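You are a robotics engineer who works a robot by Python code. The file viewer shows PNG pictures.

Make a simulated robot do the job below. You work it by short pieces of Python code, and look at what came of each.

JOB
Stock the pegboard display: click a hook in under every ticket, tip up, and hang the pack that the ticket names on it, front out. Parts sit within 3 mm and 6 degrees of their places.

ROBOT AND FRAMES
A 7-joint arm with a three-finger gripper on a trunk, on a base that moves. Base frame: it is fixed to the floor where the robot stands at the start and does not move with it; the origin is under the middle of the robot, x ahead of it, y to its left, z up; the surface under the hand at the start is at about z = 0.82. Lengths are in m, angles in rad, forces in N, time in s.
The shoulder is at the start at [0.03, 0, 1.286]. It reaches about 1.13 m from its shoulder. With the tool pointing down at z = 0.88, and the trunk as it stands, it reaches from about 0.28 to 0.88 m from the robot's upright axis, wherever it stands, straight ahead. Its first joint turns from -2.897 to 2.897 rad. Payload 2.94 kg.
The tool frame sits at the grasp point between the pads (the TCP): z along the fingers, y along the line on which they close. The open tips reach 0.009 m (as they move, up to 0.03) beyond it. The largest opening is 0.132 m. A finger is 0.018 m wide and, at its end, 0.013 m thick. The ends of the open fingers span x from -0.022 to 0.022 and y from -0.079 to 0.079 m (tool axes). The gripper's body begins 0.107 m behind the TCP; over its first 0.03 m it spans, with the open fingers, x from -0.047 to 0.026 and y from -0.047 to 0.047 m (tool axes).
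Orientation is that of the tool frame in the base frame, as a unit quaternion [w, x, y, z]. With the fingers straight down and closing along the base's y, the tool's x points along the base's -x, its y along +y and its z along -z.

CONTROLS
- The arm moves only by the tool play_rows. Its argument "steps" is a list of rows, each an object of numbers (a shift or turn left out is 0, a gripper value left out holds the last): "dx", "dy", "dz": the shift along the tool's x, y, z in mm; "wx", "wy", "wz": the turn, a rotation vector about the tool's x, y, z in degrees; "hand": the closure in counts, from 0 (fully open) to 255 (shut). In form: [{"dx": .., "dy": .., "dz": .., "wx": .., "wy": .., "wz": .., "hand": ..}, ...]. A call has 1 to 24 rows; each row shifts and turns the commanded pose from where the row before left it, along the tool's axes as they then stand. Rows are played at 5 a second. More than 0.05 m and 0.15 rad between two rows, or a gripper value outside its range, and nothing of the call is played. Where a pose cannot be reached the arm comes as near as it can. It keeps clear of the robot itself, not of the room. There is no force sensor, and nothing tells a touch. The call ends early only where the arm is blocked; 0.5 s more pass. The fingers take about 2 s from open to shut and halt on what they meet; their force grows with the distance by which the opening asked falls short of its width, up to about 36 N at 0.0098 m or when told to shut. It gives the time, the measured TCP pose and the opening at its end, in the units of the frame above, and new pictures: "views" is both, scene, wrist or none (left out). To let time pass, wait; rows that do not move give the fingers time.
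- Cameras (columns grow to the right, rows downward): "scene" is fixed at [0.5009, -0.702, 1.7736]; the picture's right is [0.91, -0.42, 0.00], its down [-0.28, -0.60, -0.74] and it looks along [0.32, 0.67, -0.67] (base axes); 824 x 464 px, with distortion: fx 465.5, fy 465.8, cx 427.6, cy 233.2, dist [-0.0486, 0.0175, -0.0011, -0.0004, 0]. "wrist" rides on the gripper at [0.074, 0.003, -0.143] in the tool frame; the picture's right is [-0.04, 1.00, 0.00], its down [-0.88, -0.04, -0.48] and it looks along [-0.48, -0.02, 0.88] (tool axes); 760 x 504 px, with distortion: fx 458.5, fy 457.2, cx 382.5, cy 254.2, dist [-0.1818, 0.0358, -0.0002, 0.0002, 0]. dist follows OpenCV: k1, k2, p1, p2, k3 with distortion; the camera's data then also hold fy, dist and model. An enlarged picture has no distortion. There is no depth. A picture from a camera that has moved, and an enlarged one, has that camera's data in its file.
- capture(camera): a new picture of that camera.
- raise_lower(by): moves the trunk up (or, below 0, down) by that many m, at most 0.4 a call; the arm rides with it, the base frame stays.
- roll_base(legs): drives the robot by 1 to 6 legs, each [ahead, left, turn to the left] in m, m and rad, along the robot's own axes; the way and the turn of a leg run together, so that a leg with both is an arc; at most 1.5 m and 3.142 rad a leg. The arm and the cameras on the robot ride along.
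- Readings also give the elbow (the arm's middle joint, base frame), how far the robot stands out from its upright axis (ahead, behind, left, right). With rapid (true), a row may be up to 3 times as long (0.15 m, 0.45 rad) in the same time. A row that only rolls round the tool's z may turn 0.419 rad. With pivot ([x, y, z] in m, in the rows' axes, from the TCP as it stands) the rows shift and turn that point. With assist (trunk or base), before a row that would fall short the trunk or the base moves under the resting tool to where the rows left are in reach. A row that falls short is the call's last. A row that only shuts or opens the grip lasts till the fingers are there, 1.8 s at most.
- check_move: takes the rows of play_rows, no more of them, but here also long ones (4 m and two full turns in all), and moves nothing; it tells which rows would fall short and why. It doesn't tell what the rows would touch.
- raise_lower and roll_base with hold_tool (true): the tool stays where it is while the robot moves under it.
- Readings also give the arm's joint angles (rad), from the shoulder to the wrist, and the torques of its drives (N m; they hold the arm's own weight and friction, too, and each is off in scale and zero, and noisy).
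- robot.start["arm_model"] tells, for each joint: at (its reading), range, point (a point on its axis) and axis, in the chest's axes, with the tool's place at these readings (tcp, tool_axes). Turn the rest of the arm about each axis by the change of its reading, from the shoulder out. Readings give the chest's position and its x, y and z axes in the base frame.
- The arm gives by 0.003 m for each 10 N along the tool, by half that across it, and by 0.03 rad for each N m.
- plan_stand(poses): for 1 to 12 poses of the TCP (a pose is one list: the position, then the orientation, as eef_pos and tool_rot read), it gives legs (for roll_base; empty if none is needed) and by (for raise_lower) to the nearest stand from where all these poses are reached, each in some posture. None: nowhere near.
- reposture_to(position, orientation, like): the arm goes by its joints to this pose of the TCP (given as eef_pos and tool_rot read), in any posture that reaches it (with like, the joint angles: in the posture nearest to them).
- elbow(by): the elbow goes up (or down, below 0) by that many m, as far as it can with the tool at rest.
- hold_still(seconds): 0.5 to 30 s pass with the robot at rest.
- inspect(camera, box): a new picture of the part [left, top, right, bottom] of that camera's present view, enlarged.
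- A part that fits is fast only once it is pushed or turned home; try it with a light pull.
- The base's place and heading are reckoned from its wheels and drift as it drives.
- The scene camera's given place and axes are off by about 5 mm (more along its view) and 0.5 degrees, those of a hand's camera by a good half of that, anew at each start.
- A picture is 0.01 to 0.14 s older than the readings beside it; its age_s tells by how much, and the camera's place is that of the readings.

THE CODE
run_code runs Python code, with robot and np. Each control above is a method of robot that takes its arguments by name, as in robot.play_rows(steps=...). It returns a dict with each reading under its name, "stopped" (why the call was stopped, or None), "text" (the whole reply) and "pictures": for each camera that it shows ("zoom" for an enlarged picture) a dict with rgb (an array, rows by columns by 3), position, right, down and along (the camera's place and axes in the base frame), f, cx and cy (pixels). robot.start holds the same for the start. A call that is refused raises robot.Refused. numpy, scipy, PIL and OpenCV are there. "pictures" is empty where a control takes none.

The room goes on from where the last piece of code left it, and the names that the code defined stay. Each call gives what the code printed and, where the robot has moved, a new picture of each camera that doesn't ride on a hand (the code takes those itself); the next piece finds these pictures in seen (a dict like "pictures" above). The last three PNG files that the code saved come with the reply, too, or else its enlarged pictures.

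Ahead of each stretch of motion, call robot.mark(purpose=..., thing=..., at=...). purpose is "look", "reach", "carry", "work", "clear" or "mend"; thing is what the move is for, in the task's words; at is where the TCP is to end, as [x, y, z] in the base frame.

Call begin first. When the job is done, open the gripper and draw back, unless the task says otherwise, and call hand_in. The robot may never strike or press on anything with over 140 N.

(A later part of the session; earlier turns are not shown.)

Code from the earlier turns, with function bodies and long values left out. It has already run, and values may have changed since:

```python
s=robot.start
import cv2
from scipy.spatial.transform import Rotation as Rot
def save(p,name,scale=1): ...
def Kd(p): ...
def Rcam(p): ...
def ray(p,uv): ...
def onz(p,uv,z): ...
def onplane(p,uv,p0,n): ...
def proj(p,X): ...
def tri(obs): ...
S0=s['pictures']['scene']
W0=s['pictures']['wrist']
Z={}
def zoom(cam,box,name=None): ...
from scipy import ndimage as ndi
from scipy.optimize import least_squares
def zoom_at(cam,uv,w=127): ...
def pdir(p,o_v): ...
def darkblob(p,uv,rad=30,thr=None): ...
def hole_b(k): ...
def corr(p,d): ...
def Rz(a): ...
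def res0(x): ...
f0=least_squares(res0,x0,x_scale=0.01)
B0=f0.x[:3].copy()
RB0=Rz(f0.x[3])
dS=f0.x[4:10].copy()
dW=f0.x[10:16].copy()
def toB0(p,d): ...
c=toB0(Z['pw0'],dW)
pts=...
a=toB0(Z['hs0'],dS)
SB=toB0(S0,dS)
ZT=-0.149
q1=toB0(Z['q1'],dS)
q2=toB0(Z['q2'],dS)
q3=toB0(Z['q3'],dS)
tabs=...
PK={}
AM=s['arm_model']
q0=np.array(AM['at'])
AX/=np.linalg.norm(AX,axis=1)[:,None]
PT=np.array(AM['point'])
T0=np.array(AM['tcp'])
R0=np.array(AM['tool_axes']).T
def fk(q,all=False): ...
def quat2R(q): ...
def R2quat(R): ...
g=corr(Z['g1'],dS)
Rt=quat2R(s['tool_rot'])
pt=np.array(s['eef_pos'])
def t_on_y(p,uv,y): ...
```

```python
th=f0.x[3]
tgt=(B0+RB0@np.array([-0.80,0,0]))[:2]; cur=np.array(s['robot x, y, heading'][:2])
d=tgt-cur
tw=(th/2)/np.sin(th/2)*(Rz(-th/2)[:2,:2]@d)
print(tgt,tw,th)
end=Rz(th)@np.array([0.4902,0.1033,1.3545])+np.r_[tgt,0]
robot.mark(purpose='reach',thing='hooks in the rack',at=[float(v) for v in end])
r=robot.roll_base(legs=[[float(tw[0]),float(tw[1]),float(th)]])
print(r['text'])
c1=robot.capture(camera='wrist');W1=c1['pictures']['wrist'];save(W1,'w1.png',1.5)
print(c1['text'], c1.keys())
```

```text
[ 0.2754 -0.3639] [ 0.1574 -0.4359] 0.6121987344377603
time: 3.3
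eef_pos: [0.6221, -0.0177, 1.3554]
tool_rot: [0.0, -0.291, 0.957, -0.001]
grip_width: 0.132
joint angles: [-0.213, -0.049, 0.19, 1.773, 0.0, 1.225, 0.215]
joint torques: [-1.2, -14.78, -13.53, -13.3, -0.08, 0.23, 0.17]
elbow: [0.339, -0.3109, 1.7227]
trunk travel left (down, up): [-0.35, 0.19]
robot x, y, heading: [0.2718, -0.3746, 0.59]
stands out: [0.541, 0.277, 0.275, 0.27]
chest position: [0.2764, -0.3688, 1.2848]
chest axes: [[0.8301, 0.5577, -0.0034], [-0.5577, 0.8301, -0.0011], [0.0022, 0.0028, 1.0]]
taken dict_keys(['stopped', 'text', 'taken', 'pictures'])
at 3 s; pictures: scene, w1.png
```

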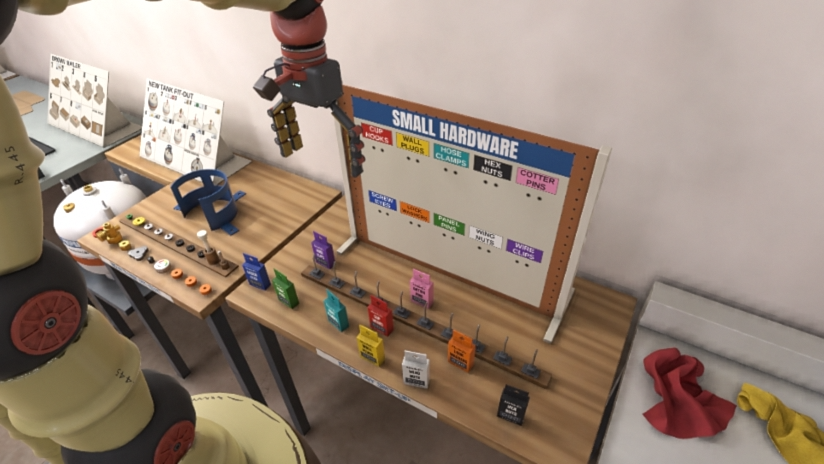

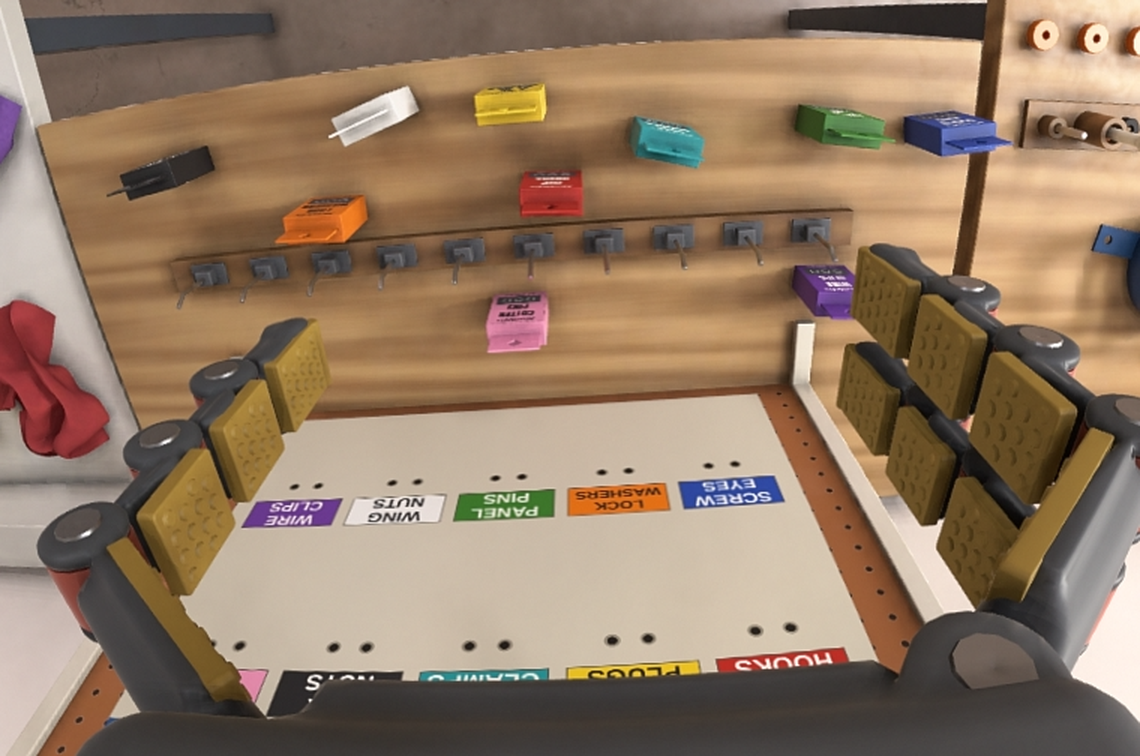

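```python
def tool_of(r): return np.array(r['eef_pos']),quat2R(r['tool_rot'])
HE=[]
for rr,W in((s,W0),(r,W1)):
    p_,R_=tool_of(rr);HE.append((R_.T@(W['position']-p_),R_.T@Rcam(W)));print(HE[-1][0],Rot.from_matrix(HE[-1][1]).as_rotvec())
he_t=np.mean([h[0] for h in HE],0);he_R=Rot.from_matrix([h[1] for h in HE]).mean().as_matrix()
def tool_from_cam(W):
    R=Rcam(W)@he_R.T; return np.array(W['position'])-R@he_t,R
def norm_uv(p,uv):
    K,d=Kd(p); return cv2.undistortPointsIter(np.array([[uv]],float),K,d,None,None,(3,100,1e-10))[0,0]
def ellipse_center(p,uv,rad):
    # dark hole: soft-threshold centroid
    g=p['rgb'].astype(float).mean(2);H,Wd=g.shape
    u,v=int(round(uv[0])),int(round(uv[1]))
    if not(0<=u<Wd and 0<=v<H): return None
    x0,y0=max(u-rad,0),max(v-rad,0)
    sub=ndi.gaussian_filter(g[y0:v+rad+1,x0:u+rad+1],0.7)
    lo=np.percentile(sub,0.5);bg=np.percentile(sub,70)
    if bg-lo<50: return None
    lab,n=ndi.label(sub<lo+0.3*(bg-lo));best=None
    for i in range(1,n+1):
        m=lab==i
        if m.sum()<20 or m[0].any() or m[-1].any() or m[:,0].any() or m[:,-1].any(): continue
        cy,cx=ndi.center_of_mass(m);dd=np.hypot(cx+x0-uv[0],cy+y0-uv[1])
        if best is None or dd<best[0]: best=(dd,np.array([cx+x0,cy+y0]),m.sum())
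    return best
ALLH=[(r_,c_,h_) for r_ in(0,1) for c_ in range(5) for h_ in(0,1)]
BP=dict(o=B0.copy(),R=RB0.copy())
def toB(p,d=None):
    q=corr(p,dW if d is None else d); q['position']=BP['R'].T@(q['position']-BP['o'])
    for a in('right','down','along'): q[a]=BP['R'].T@q[a]
    return q
def find_holes(W,keys=ALLH,tol=0.006):
    WB=toB(W);out={}
    for k in keys:
        X=hole_b(k);c=(X-WB['position'])@Rcam(WB)
        if c[2]<0.05 or abs(c[0]/c[2])>1.0 or abs(c[1]/c[2])>0.62: continue
        uv=proj(WB,X)[0]
        if not(8<uv[0]<752 and 8<uv[1]<496): continue
        z=zoom_at('wrist',uv,127);zb=toB(z);u=proj(zb,X)[0];sc=z['f']/c[2]
        b=ellipse_center(z,u,int(sc*(tol+0.005)))
        if b is None or b[0]>tol*sc: continue
        vd=(X-WB['position']);vd/=np.linalg.norm(vd)
        exp=np.pi*(0.0031*sc)**2*abs(vd[0])/ (c[2]/np.linalg.norm(c))
        if not 0.6<b[2]/exp<1.45: continue
        out[k]=norm_uv(z,b[1])
    return out
h1=find_holes(W1,tol=0.011);print(len(h1),sorted(h1))
WB=toB(W1)
for k,n in h1.items():
    c=(hole_b(k)-WB['position'])@Rcam(WB);print(k,(n-c[:2]/c[2])*c[2]*1000)
```

```text
[ 0.0751  0.002  -0.1419] [-0.3831 -0.3975  1.5774]
[ 0.0733  0.0047 -0.1401] [-0.3816 -0.3969  1.5771]
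18 [(0, 0, 0), (0, 0, 1), (0, 1, 0), (0, 1, 1), (0, 2, 0), (0, 2, 1), (0, 3, 0), (0, 3, 1), (0, 4, 0), (1, 0, 0), (1, 0, 1), (1, 1, 0), (1, 1, 1), (1, 2, 0), (1, 2, 1), (1, 3, 0), (1, 3, 1), (1, 4, 0)]
(0, 0, 0) [ 6.3199 -5.1246]
(0, 0, 1) [ 6.0676 -4.9738]
(0, 1, 0) [ 5.7559 -4.6387]
(0, 1, 1) [ 5.8531 -4.5335]
(0, 2, 0) [ 5.607  -4.1473]
(0, 2, 1) [ 5.7119 -4.0327]
(0, 3, 0) [ 5.6017 -3.6127]
(0, 3, 1) [ 5.7122 -3.5319]
(0, 4, 0) [ 5.6666 -3.1451]
(1, 0, 0) [ 6.0664 -5.5803]
(1, 0, 1) [ 5.9697 -5.4101]
(1, 1, 0) [ 5.6993 -5.0215]
(1, 1, 1) [ 5.7603 -4.7939]
(1, 2, 0) [ 5.6984 -4.3905]
(1, 2, 1) [ 5.6902 -4.224 ]
(1, 3, 0) [ 5.7035 -3.78  ]
(1, 3, 1) [ 5.7348 -3.7289]
(1, 4, 0) [ 5.7711 -3.2265]
at 3 s; pictures: 076_zoom.png, 077_zoom.png, 078_zoom.png
```

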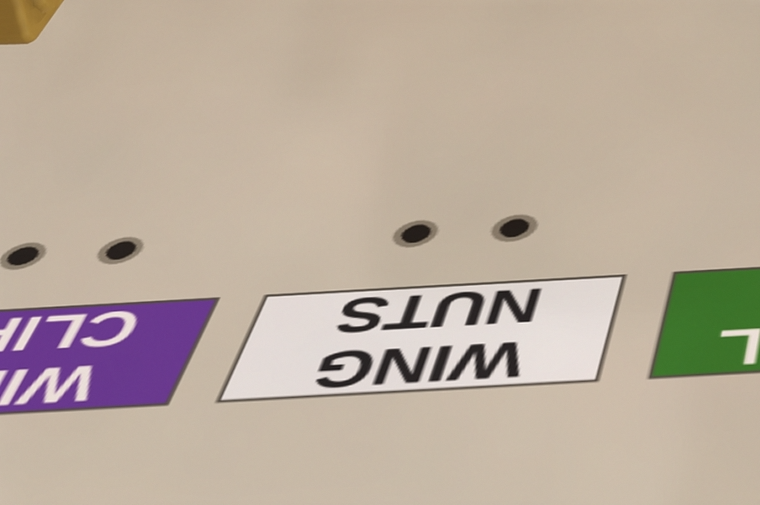

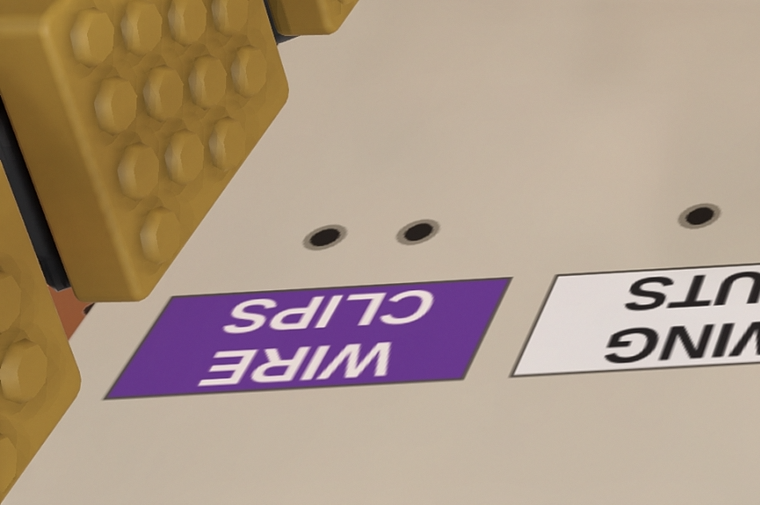

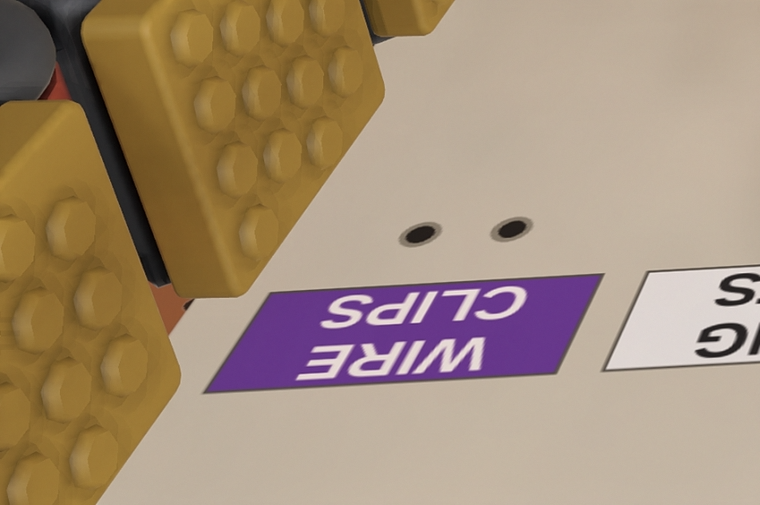

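```python
def fitboard(W,h):
    def f(x):
        q=corr(W,x[4:10]);Rc=Rcam(q);r=[]
        for k,n in h.items():
            c=(x[:3]+Rz(x[3])@hole_b(k)-q['position'])@Rc; r+=list((n-c[:2]/c[2])/0.0001)
        return np.r_[r,(x[4:7])/0.0001,x[7:10]/0.005]
    return least_squares(f,np.r_[B0,th,np.zeros(6)],x_scale=0.01)
h1=find_holes(W1,tol=0.013)
fb=fitboard(W1,h1);print(len(h1),fb.x,np.round(fb.fun,1))
BP=dict(o=fb.x[:3].copy(),R=Rz(fb.x[3]));dW=fb.x[4:10].copy()
# hook and pack wire models
def box_edges(lo,hi):
    c=[np.array([x,y,z]) for x in(lo[0],hi[0]) for y in(lo[1],hi[1]) for z in(lo[2],hi[2])]
    return [(c[i],c[j]) for i in range(8) for j in range(i+1,8) if bin(i^j).count('1')==1]
# hook frame: origin plate back centre; z along rod, x toward the tip's bend, y lateral
HOOK=box_edges((-0.012,-0.02,0),(0.012,0.02,0.004))+box_edges((-0.008,-0.009,0.004),(0.008,0.009,0.019))+[(np.array([0,0,0.019]),np.array([0,0,0.062])),(np.array([0,0,0.062]),np.array([0.008,0,0.0765]))]
# pack frame: origin bottom centre; x to the back, y left, z up
hd=[np.array(v) for v in[(-0.001,0.008,0.0985),(-0.001,0,0.1065),(-0.001,-0.008,0.0985),(-0.001,0,0.0905)]]
PACK=box_edges((-0.013,-0.028,0),(0.013,0.028,0.078))+box_edges((-0.001,-0.024,0.078),(0.001,0.024,0.113))+[(hd[i],hd[(i+1)%4]) for i in range(4)]
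def draw(p,items,name=None,sc=1):
    im=cv2.resize(p['rgb'],None,fx=sc,fy=sc,interpolation=cv2.INTER_CUBIC).copy()
    for E,o,R in items:
        for a,b in E:
            X=np.array([o+R@a,o+R@b]);c=(X-p['position'])@Rcam(p)
            if (c[:,2]<0.02).any() or (np.abs(c[:,:2]/c[:,2:])>1.2).any(): continue
            uv=((proj(p,X)+0.5)*sc-0.5)*16
            cv2.line(im,tuple(int(v) for v in uv[0]),tuple(int(v) for v in uv[1]),(0,255,0),1,cv2.LINE_AA,4)
    if name: save(im,name)
    return im
HK=[np.array([-0.1845,0.315-0.07*i,-0.137]) for i in range(10)]
items=[(HOOK,h,np.eye(3)) for h in HK]+[(PACK,np.r_[v[:2],ZT],Rz(v[2])) for v in PK.values()]
for i,bx in enumerate([[420,60,680,230],[260,40,480,240],[60,50,300,215]]):
    draw(toB(zoom('wrist',bx)),items,f'o{i}.png',1.5)
```

```text
18 [ 0.9235  0.097   0.9648  0.6167  0.     -0.      0.     -0.0007  0.0027
  0.0015] [ 2.4  0.5 -0.7  0.8 -2.3 -0.2  1.1 -0.5 -1.3 -0.2  1.4 -0.5 -0.4  0.5
  1.5 -0.3 -1.   0.2  0.1 -0.3 -0.3  0.  -1.9 -0.7 -0.4  0.5  0.  -0.
  0.   0.3  0.4  0.5  1.  -0.9  0.1  0.2  0.  -0.   0.  -0.1  0.5  0.3]
at 3 s; pictures: o0.png, o1.png, o2.png
```

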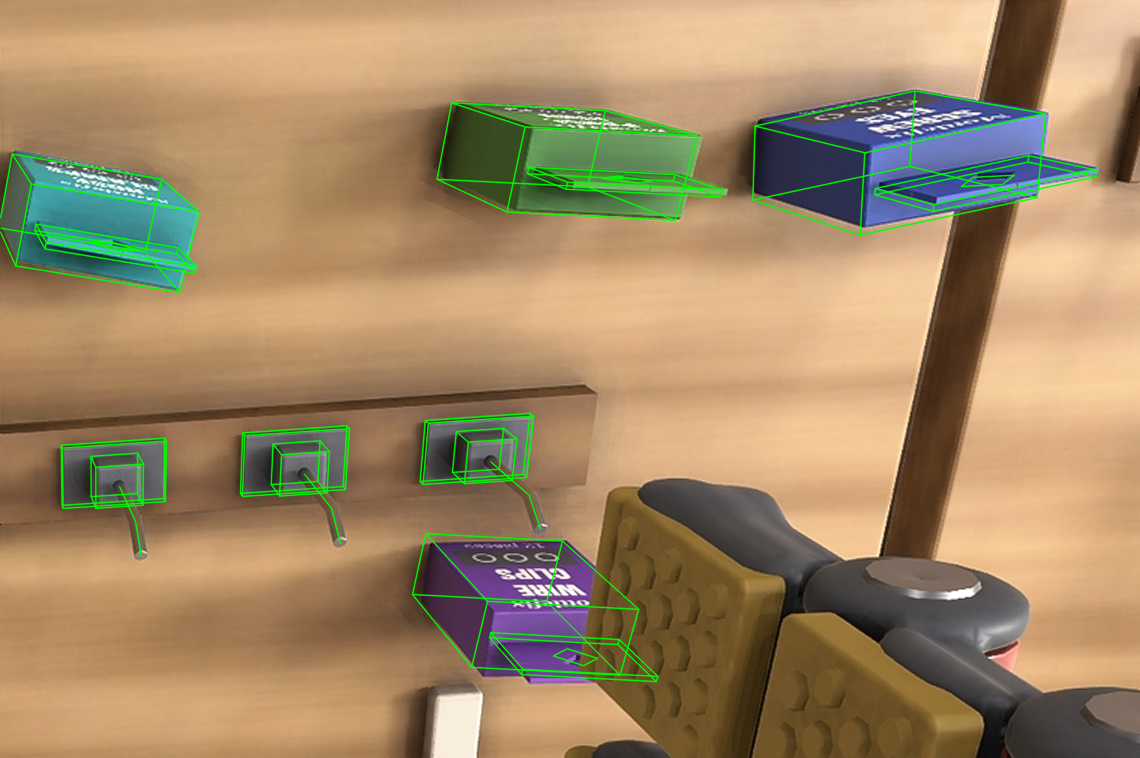

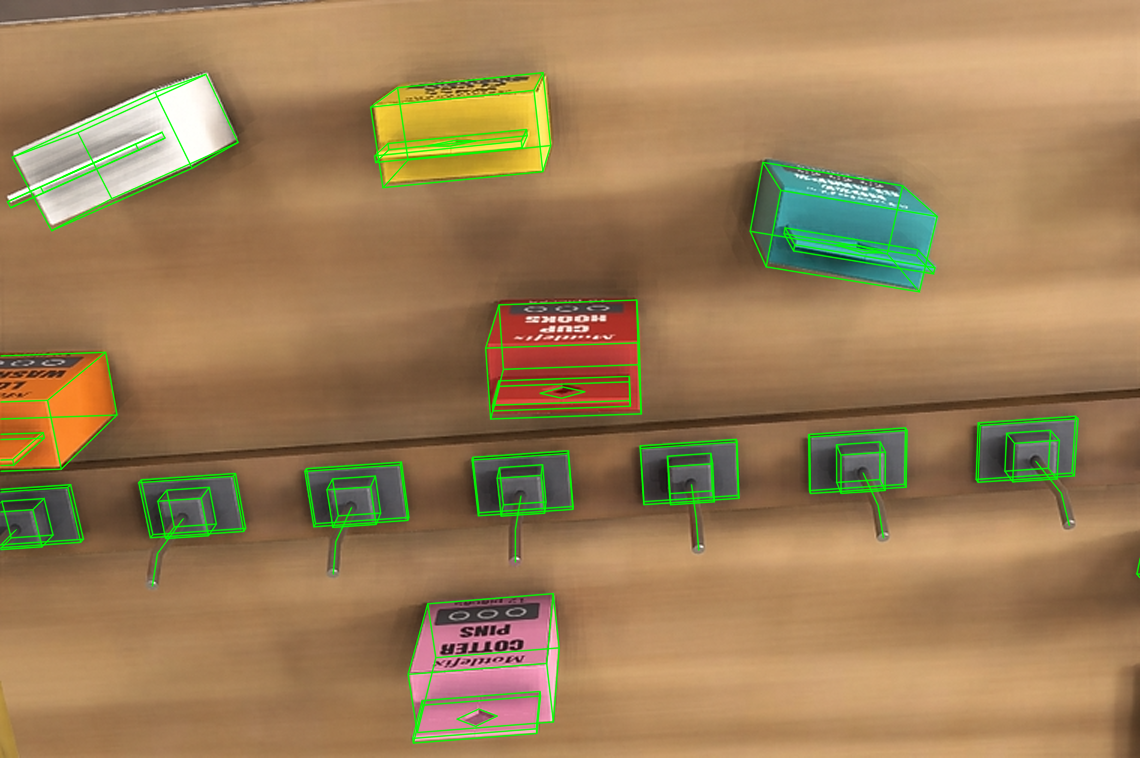

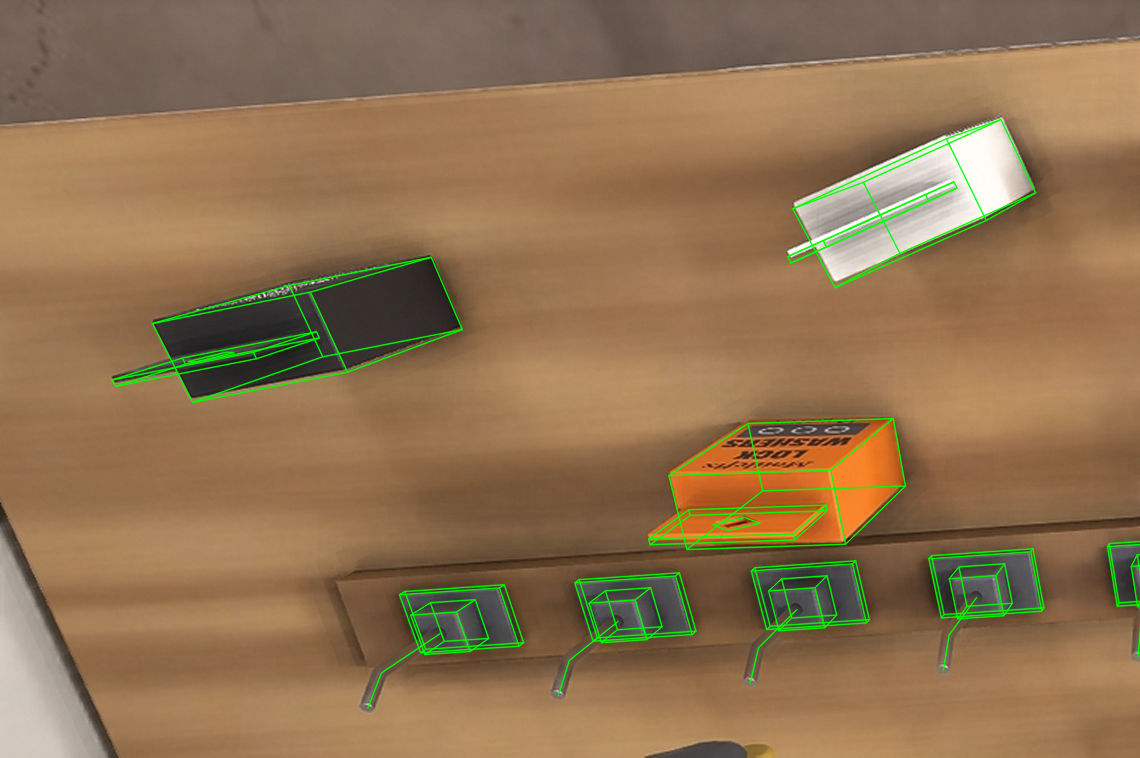

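```python
PK['purple']=np.array([-0.1285,0.3325,np.radians(-3)]);PK['blue'][0]=-0.286
HK=[np.array([-0.185,0.315-0.07*i,-0.137]) for i in range(10)]
he_t=np.array([0.074,0.003,-0.1425])
def Rtool(phi,psi=0):
    f=np.radians(phi)
    return Rz(np.radians(psi))@np.array([[-np.sin(f),0,-np.cos(f)],[0,1,0],[np.cos(f),0,-np.sin(f)]]).T
def b2w(p,R): return BP['o']+BP['R']@p,BP['R']@R
def w2b(p,R): return BP['R'].T@(p-BP['o']),BP['R'].T@R
CMD=list(tool_from_cam(W1));LAST=r;LOG=[]
def rows_for(poses,hands=None):
    p,R=CMD;rows=[]
    for i,(pb,Rb) in enumerate(poses):
        pw,Rw=b2w(pb,Rb);d=R.T@(pw-p)*1000;w=np.degrees(Rot.from_matrix(R.T@Rw).as_rotvec())
        row=dict(zip(['dx','dy','dz','wx','wy','wz'],[round(float(v),3) for v in np.r_[d,w]]))
        if hands is not None and hands[i] is not None: row['hand']=int(round(hands[i]))
        rows.append(row);p,R=pw,Rw
    return rows,(p,R)
def describe(p,R):
    z=R[:,2];y=R[:,1]
    psi=np.degrees(np.arctan2(-y[0],y[1]));roll=np.degrees(np.arcsin(y[2]))
    zz=Rz(-np.radians(psi))@z
    return 'p=%s phi=%.2f psi=%.2f roll=%.2f'%(np.round(p*1000,1),np.degrees(np.arctan2(-zz[2],zz[0])),psi,roll)
def play(poses,hands=None,views='wrist',quiet=False,**kw):
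    global CMD,LAST
    rows,end=rows_for(poses,hands)
    r=robot.play_rows(steps=rows,views=views,**kw);LAST=r;CMD=list(end)
    W=r['pictures'].get('wrist')
    LOG.append(dict(cmd=end,r={k:v for k,v in r.items() if k!='pictures'},cam=None if W is None else (W['position'],Rcam(W))))
    if r['stopped'] or 'short' in r['text']: print('!!!',r['text'])
    if not quiet:
        print('t',r['time'],'rows',len(rows),'grip',r['grip_width'],'q',r['joint angles'])
        print(' cmd ',describe(*w2b(*CMD)));print(' eef ',describe(*w2b(*tool_of(r))))
        if W is not None: print(' cam ',describe(*w2b(*tool_from_cam(W))))
    return r
from scipy.interpolate import PchipInterpolator,CubicSpline
def path(wps,vmax=0.042,wmax=0.135,ease_in=True,ease_out=True,nmin=2,tip=0.029):
    """wps: list of (tip point, phi, psi[, hand]); the first is where we are. smooth, eased."""
    A=np.array([np.r_[w[0],w[1],w[2]] for w in wps],float)
    def pose(a):
        R=Rtool(a[3],a[4]);return a[:3]-R[:,2]*tip,R
    def dist(a,b):
        pa,Ra=pose(a);pb,Rb=pose(b)
        return max(np.linalg.norm(pa-pb)/vmax,Rot.from_matrix(Ra.T@Rb).magnitude()/wmax,1e-6)
    t=np.r_[0,np.cumsum([dist(A[i],A[i+1]) for i in range(len(A)-1)])]
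    f=PchipInterpolator(t,A);tt=np.linspace(0,t[-1],300);S=f(tt)
    sl=np.r_[0,np.cumsum([dist(S[i],S[i+1]) for i in range(299)])];L=sl[-1]
    for n in range(nmin,80):
        wt=np.ones(n)
        if ease_in: wt[:2]=np.minimum(wt[:2],[0.35,0.75])
        if ease_out: wt[-2:]=np.minimum(wt[-2:],[0.7,0.3])
        if wt.sum()>=L: break
    ss=np.cumsum(wt)/wt.sum()*L;ts=np.interp(ss,sl,tt)
    return [pose(a) for a in f(ts)]
def here(tip=0.029):
    p,R=w2b(*CMD);y=R[:,1];psi=np.degrees(np.arctan2(-y[0],y[1]));zz=Rz(-np.radians(psi))@R[:,2]
    return (p+R[:,2]*tip,np.degrees(np.arctan2(-zz[2],zz[0])),psi)
def mark(purpose,thing,pose): robot.mark(purpose=purpose,thing=thing,at=[round(float(v),4) for v in b2w(*pose)[0]])
print(here())
G=HK[2]+np.array([-0.0018,0,0.010])
ps=path([here(),(G+[0,0,0.13],108,0),(G+[0,0,0.035],110,0)])
rows,_=rows_for(ps);print(len(rows),robot.check_move(steps=rows)['text'])
mark('reach','hook for SCREW EYES',(G-Rtool(110)[:,2]*0.029,Rtool(110)))
r=play(ps,[190]*len(ps))
W2=r['pictures']['wrist'];print(r['text'])
draw(toB(W2),[(HOOK,h,np.eye(3)) for h in HK],'w2.png',1.5)
```

```text
(array([-0.3116,  0.0823,  0.3592]), np.float64(90.07146498026192), np.float64(-1.4959301401949185))
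14 every row is in reach
t 7.2 rows 14 grip 0.0336 q [-0.284, 0.922, 0.342, 1.175, 0.103, 1.033, 0.188]
 cmd  p=[-176.9  175.   -64.7] phi=110.00 psi=0.00 roll=0.00
 eef  p=[-177.6  175.1  -61. ] phi=109.93 psi=0.12 roll=0.08
 cam  p=[-178.2  175.5  -62. ] phi=109.79 psi=0.18 roll=-0.03
time: 7.2
eef_pos: [0.6773, 0.1371, 0.9038]
tool_rot: [-0.165, -0.3, 0.938, -0.052]
grip_width: 0.0336
joint angles: [-0.284, 0.922, 0.342, 1.175, 0.103, 1.033, 0.188]
joint torques: [-0.32, -30.63, -17.51, -9.19, 0.04, 1.1, 0.09]
elbow: [0.5577, -0.0457, 1.4481]
joints allow a turn about the tool's z of: [2.793, -3.142]
trunk travel left (down, up): [-0.35, 0.19]
robot x, y, heading: [0.2717, -0.3746, 0.59]
stands out: [0.77, 0.277, 0.278, 0.27]
chest position: [0.2762, -0.3659, 1.2843]
chest axes: [[0.83, 0.5577, -0.0061], [-0.5577, 0.83, -0.0026], [0.0036, 0.0056, 1.0]]
at 7 s; pictures: scene, w2.png
```

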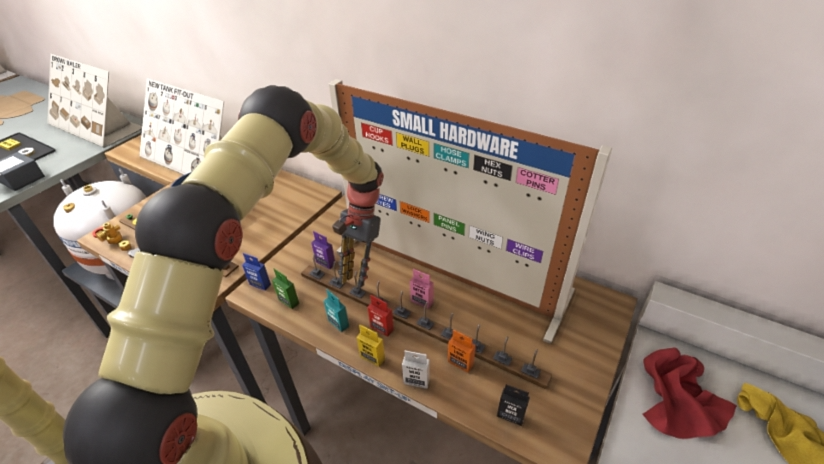

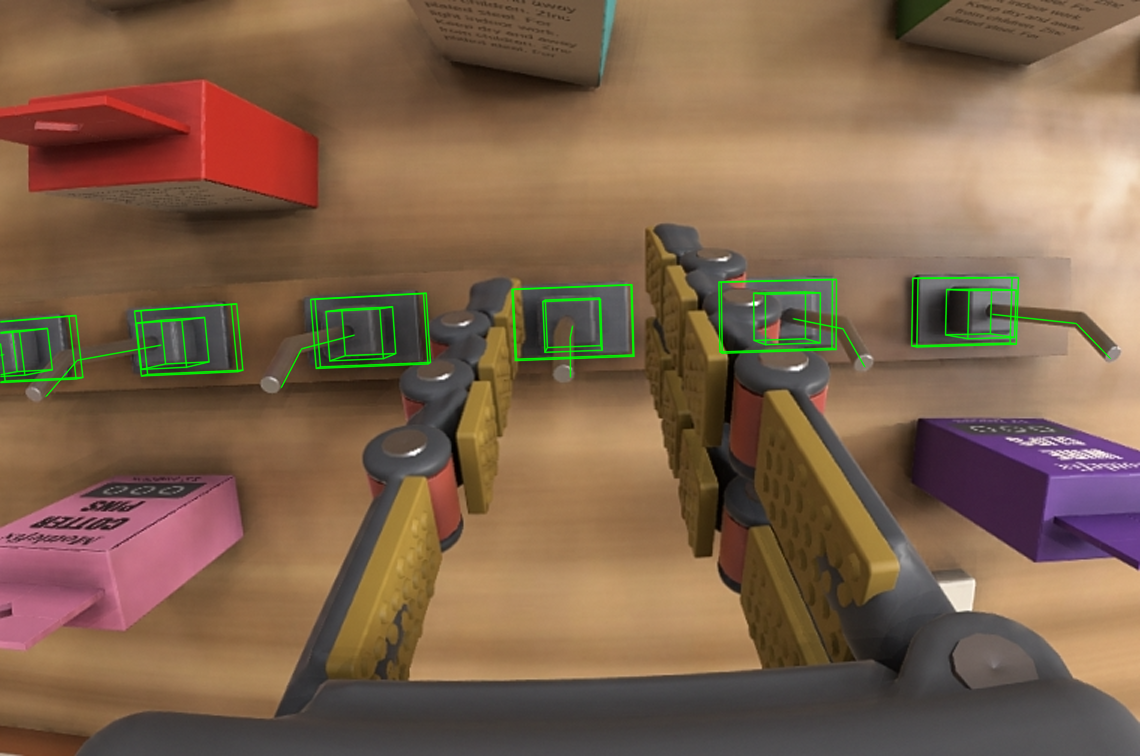

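```python
zoom('wrist',[300,140,490,266],'a1');zoom('wrist',[590,165,760,278],'a2');zoom('wrist',[140,175,310,288],'a3')
for n in('a1','a2','a3'): save(Z[n],n+'.png',1.5)
```

```text
at 7 s; pictures: a1.png, a2.png, a3.png
```

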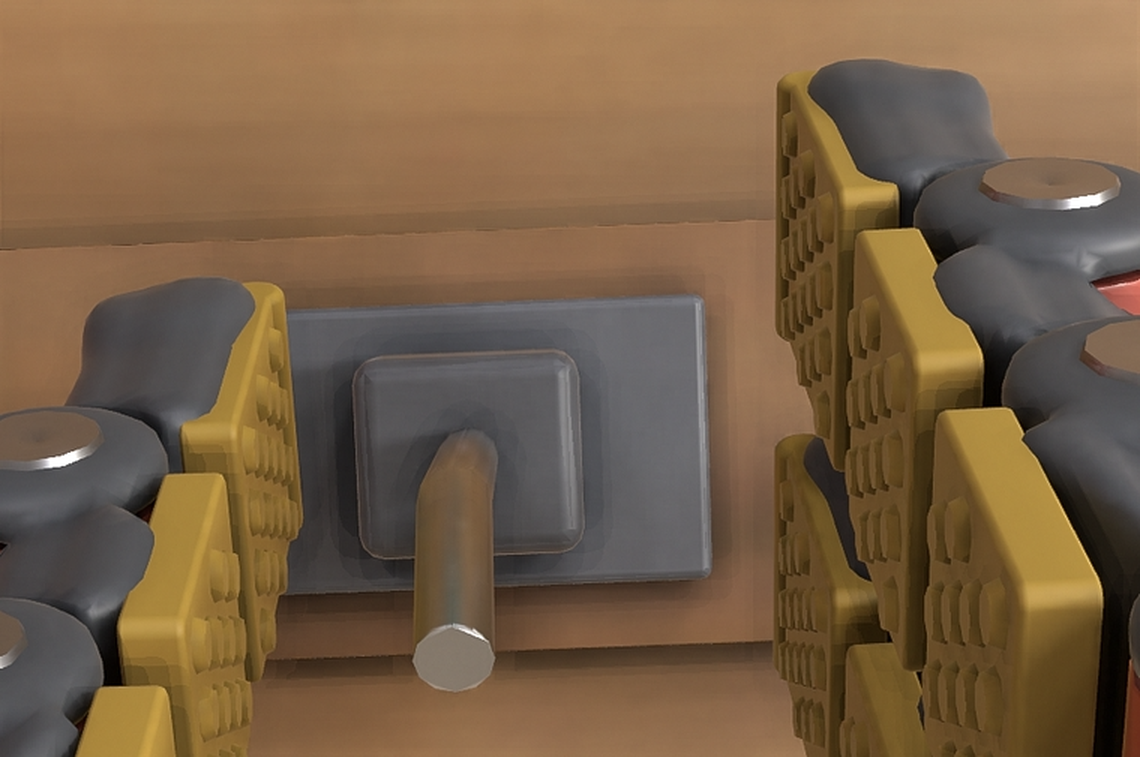

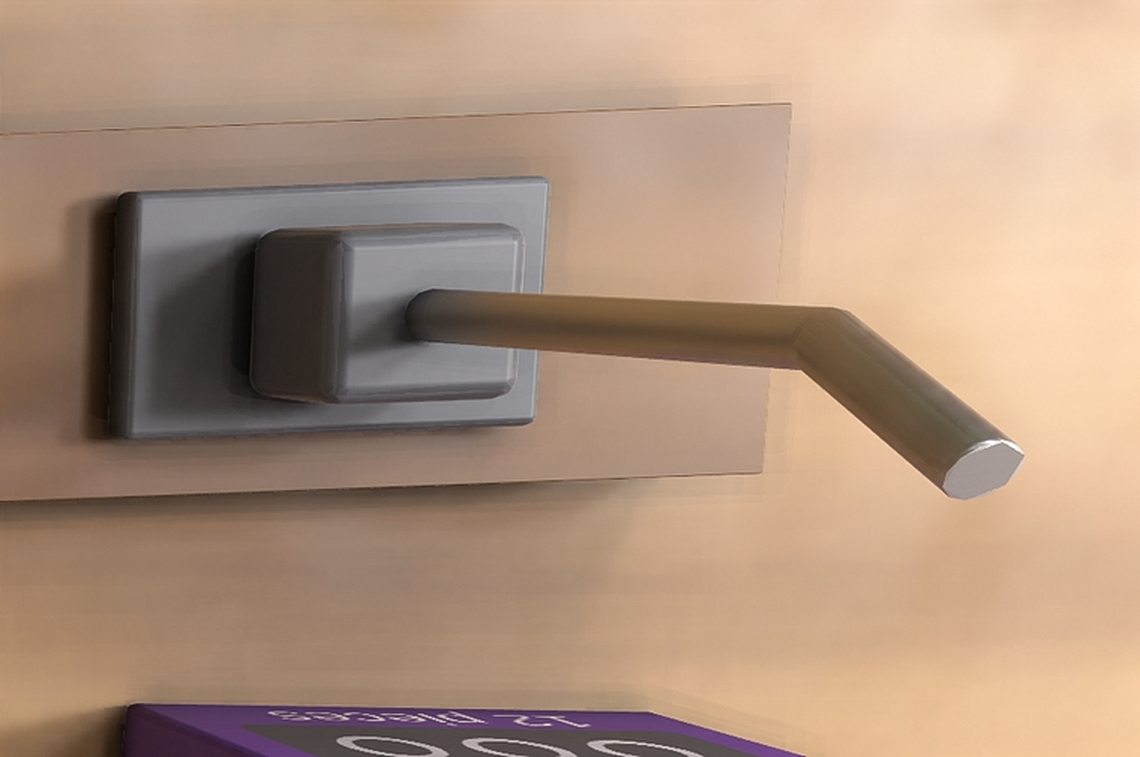

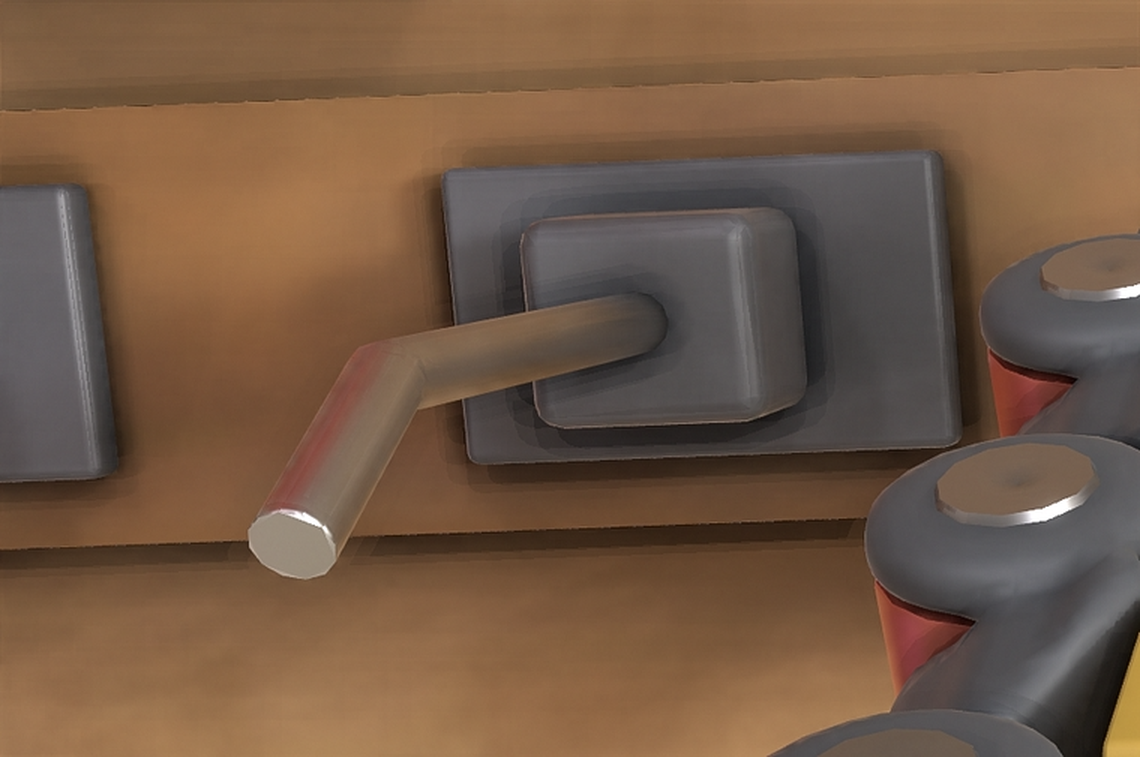

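```python
def nuv(name,uv,sc=1.5): return norm_uv(Z[name],((uv[0]+0.5)/sc-0.5,(uv[1]+0.5)/sc-0.5))
ob=[]
for nm,i,L in [('a2',0,[('p',-1,1,(549,177)),('p',1,1,(535,423)),('p',-1,-1,(135,191)),('p',1,-1,(128,438)),('b',-1,1,(524,223)),('b',1,1,(516,397)),('b',-1,-1,(343,229)),('b',1,-1,(336,404)),('r',0,0,(429,315)),('k',0,0,(820,338)),('t',0,0,(984,471))]),
 ('a1',2,[('p',-1,1,(704,294)),('p',1,1,(712,578)),('b',-1,1,(578,348)),('b',1,1,(584,551)),('b',-1,-1,(353,358)),('b',1,-1,(360,559)),('t',0,0,(454,657)),('r',0,0,(471,457))]),
 ('a3',3,[('p',-1,-1,(442,169)),('p',1,-1,(469,465)),('p',-1,1,(937,149)),('p',1,1,(956,447)),('b',-1,-1,(519,219)),('b',1,-1,(539,429)),('b',-1,1,(748,207)),('b',1,1,(760,422)),('r',0,0,(638,321)),('k',0,0,(390,376)),('t',0,0,(292,545))])]:
    ob+=[(i,t,a,b,nuv(nm,uv)) for t,a,b,uv in L]
def hp(t,a,b,g):
    return {'p':[a*g[0],b*g[1],0.004],'b':[a*g[2],b*g[3],g[4]],'r':[0,0,g[5]],'k':[0,0,g[6]],'t':[g[7],0,g[8]]}[t]
def f(x):
    q=toB(W2,x[:6]);Rc=Rcam(q);rr=[]
    for i,t,a,b,n in ob:
        c=(HK[i]+hp(t,a,b,x[6:])-q['position'])@Rc;rr+=list((n-c[:2]/c[2])/0.0007)
    return np.r_[rr,(x[3:6]-dW[3:])/0.003]
fh=least_squares(f,np.r_[dW,0.012,0.02,0.008,0.009,0.019,0.019,0.062,0.008,0.0765],x_scale=0.01)
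print(fh.x[:6],fh.x[6:]*1000);print(np.round(fh.fun,1))
print('true-ish tool',describe(*tool_from_cam(toB(W2,fh.x[:6]))))
# fingers in the nominal tool frame
def tray(n,d=np.zeros(6)):
    v=he_R@Rot.from_rotvec(d[3:]).as_matrix()@np.r_[n,1];return he_t+he_R@d[:3],v
for nm,uv,x in [('th+',(285,284),0.009),('th-',(302,530),-0.009),('A+',(779,76),0.022),('A-',(779,335),0.004),('B+',(777,438),-0.004),('B-',(777,672),-0.022)]:
    o,v=tray(nuv('a1',uv),dW);print(nm,(o+v*(x-o[0])/v[0])*1000,(o+v*(0.029-o[2])/v[2])*1000)
```

```text
[0.0012 0.001  0.003  0.0012 0.0033 0.0021] [11.8993 19.7682  7.9579  8.5108 18.0425 18.1736 62.0887  8.0991 76.474 ]
[-1.5  1.  -0.2 -0.6  0.4 -0.4  2.  -0.8 -3.5  0.9 -1.5 -0.9  2.7  0.1
  4.  -0.9 -0.6  0.6 -0.2  0.5 -0.5  0.4  0.2  0.2  0.4  0.5  2.2 -1.3
  1.8 -0.5 -2.5 -0.4 -3.7 -0.5 -1.  -0.7  0.7  0.6 -0.1  0.3 -0.9  1.1
  1.9 -0.1  0.7  1.1  0.1 -0.1  0.2 -0.   2.3 -1.8 -0.3  0.6 -0.9  0.2
 -0.1  0.4 -1.   0.4  0.6  0.2  0.2]
true-ish tool p=[-177.   177.2  -64.9] phi=109.85 psi=0.09 roll=0.17
th+ [  9.     -13.8605  39.4046] [ 12.7179 -12.8961  29.    ]
th- [ -9.     -13.8623  36.6592] [ -5.4517 -13.1415  29.    ]
A+ [22.     21.2755 41.0278] [25.4079 20.0778 29.    ]
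A- [ 4.     21.1628 38.3863] [ 7.6323 20.2204 29.    ]
B+ [-4.     21.0891 38.4657] [ 0.0799 20.143  29.    ]
B- [-22.      20.986   35.9711] [-18.2502  20.2835  29.    ]
at 7 s; pictures: none, as the robot has not moved
```

```python
dW=np.r_[he_R.T@np.array([-0.0035,-0.0036,-0.001]),fb.x[7:10]]
HEt=he_t+he_R@dW[:3];HER=he_R@Rot.from_rotvec(dW[3:]).as_matrix()
BP['o']=BP['o']+Rcam(W1)@dW[:3]
def toT(p):  # picture in the (finger-true) tool frame
    q=dict(p);q['position']=HEt.copy();q['right'],q['down'],q['along']=HER.T;return q
def rbox(lo,hi,r):
    lo=np.array(lo,float)+r;hi=np.array(hi,float)-r;E=[]
    for ax in range(3):
        a,b=[i for i in range(3) if i!=ax]
        for sa in(-1,1):
            for sb in(-1,1):
                A=lo.copy();B=lo.copy();B[ax]=hi[ax]
                A[a]=B[a]=hi[a] if sa>0 else lo[a];A[b]=B[b]=hi[b] if sb>0 else lo[b]
                E.append((A,B,r,sa*np.eye(3)[a],sb*np.eye(3)[b]))
    return E
HM=dict(edges=rbox((-.012,-.02,0),(.012,.02,.004),0.0008)+rbox((-.008,-.009,.002),(.008,.009,.018),0.0015)+[(np.array([0,0,.024]),np.array([0,0,.060]),0.00222,None,None),(np.array([.001,0,.0638]),np.array([.0076,0,.0756]),0.00222,None,None)],
 boxes=[((-.012,-.02,0),(.012,.02,.004)),((-.008,-.009,.004),(.008,.009,.018))],caps=[(np.array([0,0,.018]),np.array([0,0,.062]),.0022),(np.array([0,0,.062]),np.array([.0081,0,.0765]),.0022)])
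def seg_box(o,X,lo,hi):
    d=X-o;d=np.where(np.abs(d)<1e-12,1e-12,d);t1=(np.array(lo)-o)/d;t2=(np.array(hi)-o)/d
    tn=np.minimum(t1,t2).max(1);tf=np.maximum(t1,t2).min(1);return (tn<tf)&(tn<1)&(tf>0)
def finger_boxes(w,m=0.001):
    h=w/2
    return [((-.0095-m,-h-.015-m,-.0),(.0095+m,-h+m,.0305+m)),((-.012-m,-h-.023,-.11),(.012+m,-h+m,.012)),((-.0225-m,h-m,0),(.0225+m,h+.015+m,.0305+m)),((-.025-m,h-m,-.11),(.025+m,h+.023,.012)),((-.05,-.06,-.2),(.028,.06,-.107))]
def samples(M,o,R,cam,occ,step=0.001):
    co=R.T@(cam-o);P_=[];N_=[];ID=[]
    for j,(A,B,r,n1,n2) in enumerate(M['edges']):
        L=np.linalg.norm(B-A)
        if L<0.003: continue
        t=(B-A)/L;ss=np.arange(0.0007,L-0.0006,step);X=A+ss[:,None]*t;e=np.cross(t,X-co);e/=np.linalg.norm(e,axis=1)[:,None]
        for sg in(1,-1):
            ee=sg*e;ok=np.ones(len(X),bool) if n1 is None else (ee@n1>=0)&(ee@n2>=0)
            P_.append((X+r*ee)[ok]);N_.append(ee[ok]);ID+=[j]*ok.sum()
    P_=np.vstack(P_);N_=np.vstack(N_);ID=np.array(ID);Q=P_+N_*0.0005;v=co-Q;v/=np.linalg.norm(v,axis=1)[:,None]
    vis=np.ones(len(Q),bool)
    for lo,hi in M['boxes']: vis&=~seg_box(co,Q+v*0.0005,np.array(lo)+0.0003,np.array(hi)-0.0003)
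    for A,B,r in M.get('caps',[]):
        for s_ in np.linspace(0,1,25):
            C=A+(B-A)*s_;tt=((C-Q)*v).sum(1);dd=np.linalg.norm(C-Q-tt[:,None]*v,axis=1);vis&=~((dd<r+0.0003)&(tt>0.002))
    Xw=o+Q@R.T
    for lo,hi in occ: vis&=~seg_box(cam,Xw,lo,hi)
    return P_[vis],N_[vis],ID[vis]
def prep(p):
    if '_lab' not in p: p['_lab']=ndi.gaussian_filter(cv2.cvtColor(p['rgb'].astype(np.float32)/255,cv2.COLOR_RGB2Lab),(0.9,0.9,0))
    return p['_lab']
def pin(p,X):
    c=(X-p['position'])@Rcam(p);return c[:,:2]/c[:,2:]*p['f']+[p['cx'],p['cy']],c[:,2]
def match(pics,M,o,R,occ,rng,lw=0.5):
    out=[]
    for p in pics:
        Pm,Nm,ID=samples(M,o,R,p['position'],occ);X=o+Pm@R.T
        uv,dep=pin(p,X);uv2,_=pin(p,X+Nm@R.T*1e-4);n=uv2-uv;n/=np.linalg.norm(n,axis=1)[:,None]
        rp=int(max(3,rng*p['f']/np.median(dep)));H,Wd=p['rgb'].shape[:2]
        ok=(uv[:,0]>rp+3)&(uv[:,0]<Wd-rp-3)&(uv[:,1]>rp+3)&(uv[:,1]<H-rp-3)
        Pm,uv,n,ID,dep=Pm[ok],uv[ok],n[ok],ID[ok],dep[ok]
        if len(Pm)==0: continue
        ts=np.arange(-rp-1,rp+1.01,0.5);lab=prep(p);tn=np.c_[-n[:,1],n[:,0]];prof=0
        for k in(-3,0,3):
            S=uv[:,None,:]+ts[None,:,None]*n[:,None,:]+k*tn[:,None,:]
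            prof=prof+np.stack([ndi.map_coordinates(lab[...,c],[S[...,1],S[...,0]],order=1,mode='nearest') for c in range(3)],-1)/3
        gr=(prof[:,4:]-prof[:,:-4])*[lw,1,1];gm=np.linalg.norm(gr,axis=2);tm=ts[2:-2]
        sc=gm*np.exp(-0.5*(tm/(rp*0.9))**2);j=sc.argmax(1);g=gm[np.arange(len(j)),j];keep=(g>1.2)&(j>0)&(j<len(tm)-1)
        out.append((p,Pm[keep],(uv+tm[j][:,None]*n)[keep],n[keep],np.minimum(g[keep]/4,1),ID[keep]))
    return out
def fitmodel(pics,M,o,R,occ,rot_sig=0.05,pos_sig=0.01,rngs=(0.003,0.002,0.001,0.0006,0.0005),verbose=True,lw=0.5,cen=np.zeros(3)):
    o0,R0_=o.copy(),R.copy();x=np.zeros(6)
    def pose(x):
        Rn=R0_@Rot.from_rotvec(x[3:]).as_matrix();return o0+R0_@cen+R0_@x[:3]-Rn@cen,Rn
    for rng in rngs:
        ms=match(pics,M,*pose(x),occ,rng,lw)
        def f(x):
            o_,R_=pose(x);rr=[]
            for p,Pm,tg,n,w,ID in ms:
                uv,dep=pin(p,o_+Pm@R_.T);e=((uv-tg)*n).sum(1)*dep/p['f']/(rng*0.25);rr.append(w*np.sign(e)*np.sqrt(np.log1p(e*e))*(rng*0.25/0.00025))
            return np.r_[np.concatenate(rr),x[:3]/pos_sig,x[3:]/rot_sig]
        sol=least_squares(f,x,x_scale=[.001]*3+[.01]*3);x=sol.x
    o_,R_=pose(x);e=np.concatenate([((pin(p,o_+Pm@R_.T)[0]-tg)*n).sum(1)*pin(p,o_+Pm@R_.T)[1]/p['f'] for p,Pm,tg,n,w,ID in ms])*1000
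    if verbose: print('  fit n=%d med|e|=%.3fmm inl=%.2f d=%s mm rot=%s deg'%(len(e),np.median(np.abs(e)),np.mean(np.abs(e)<0.2),np.round(x[:3]*1000,2),np.round(np.degrees(x[3:]),2)))
    return o_,R_
def show(p,M,o,R,occ,name,sc=1.5,extra=None):
    im=cv2.resize(p['rgb'],None,fx=sc,fy=sc,interpolation=cv2.INTER_CUBIC).copy()
    Pm,_,_=samples(M,o,R,p['position'],occ,0.0007);uv,_=pin(p,o+Pm@R.T)
    for u in (uv+0.5)*sc-0.5: cv2.circle(im,(int(u[0]*16),int(u[1]*16)),20,(0,255,0),-1,cv2.LINE_AA,4)
    if extra is not None:
        for u in (pin(p,np.array(extra))[0]+0.5)*sc-0.5: cv2.drawMarker(im,(int(round(u[0])),int(round(u[1]))),(255,0,0),cv2.MARKER_CROSS,14,1)
    if name: save(im,name)
    return im
def tool_est(W):
    q=toB(W);R=Rcam(q)@HER.T;return q['position']-R@HEt,R
tp,tR=tool_est(W2);print('read',describe(tp,tR));occ=finger_boxes(0.0336)
ims=[]
for nm,i in(('a1',2),('a2',0),('a3',3)):
    o,R=fitmodel([toT(Z[nm])],HM,tR.T@(HK[i]-tp),tR.T,occ,rot_sig=0.02,rngs=(0.004,0.003,0.002,0.001,0.0006,0.0005))
    print(i,describe(HK[i]-R.T@o,R.T));show(toT(Z[nm]),HM,o,R,occ,nm+'.png')
```

```text
read p=[-181.6  179.2  -63. ] phi=109.79 psi=0.18 roll=-0.03
  fit n=246 med|e|=0.064mm inl=0.85 d=[-0.67 -1.35  2.11] mm rot=[0.08 0.01 0.15] deg
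2 p=[-180.9  180.6  -65.1] phi=109.79 psi=0.03 roll=-0.11
  fit n=241 med|e|=0.055mm inl=0.92 d=[-0.75  1.85  1.41] mm rot=[2.05 0.11 0.1 ] deg
0 p=[-181.3  180.   -59.5] phi=109.70 psi=0.08 roll=-2.09
  fit n=232 med|e|=0.057mm inl=0.96 d=[-0.63 -1.26  2.21] mm rot=[-0.24 -0.12  0.07] deg
3 p=[-180.7  180.1  -64.9] phi=109.91 psi=0.11 roll=0.20
at 7 s; pictures: a1.png, a2.png, a3.png
```

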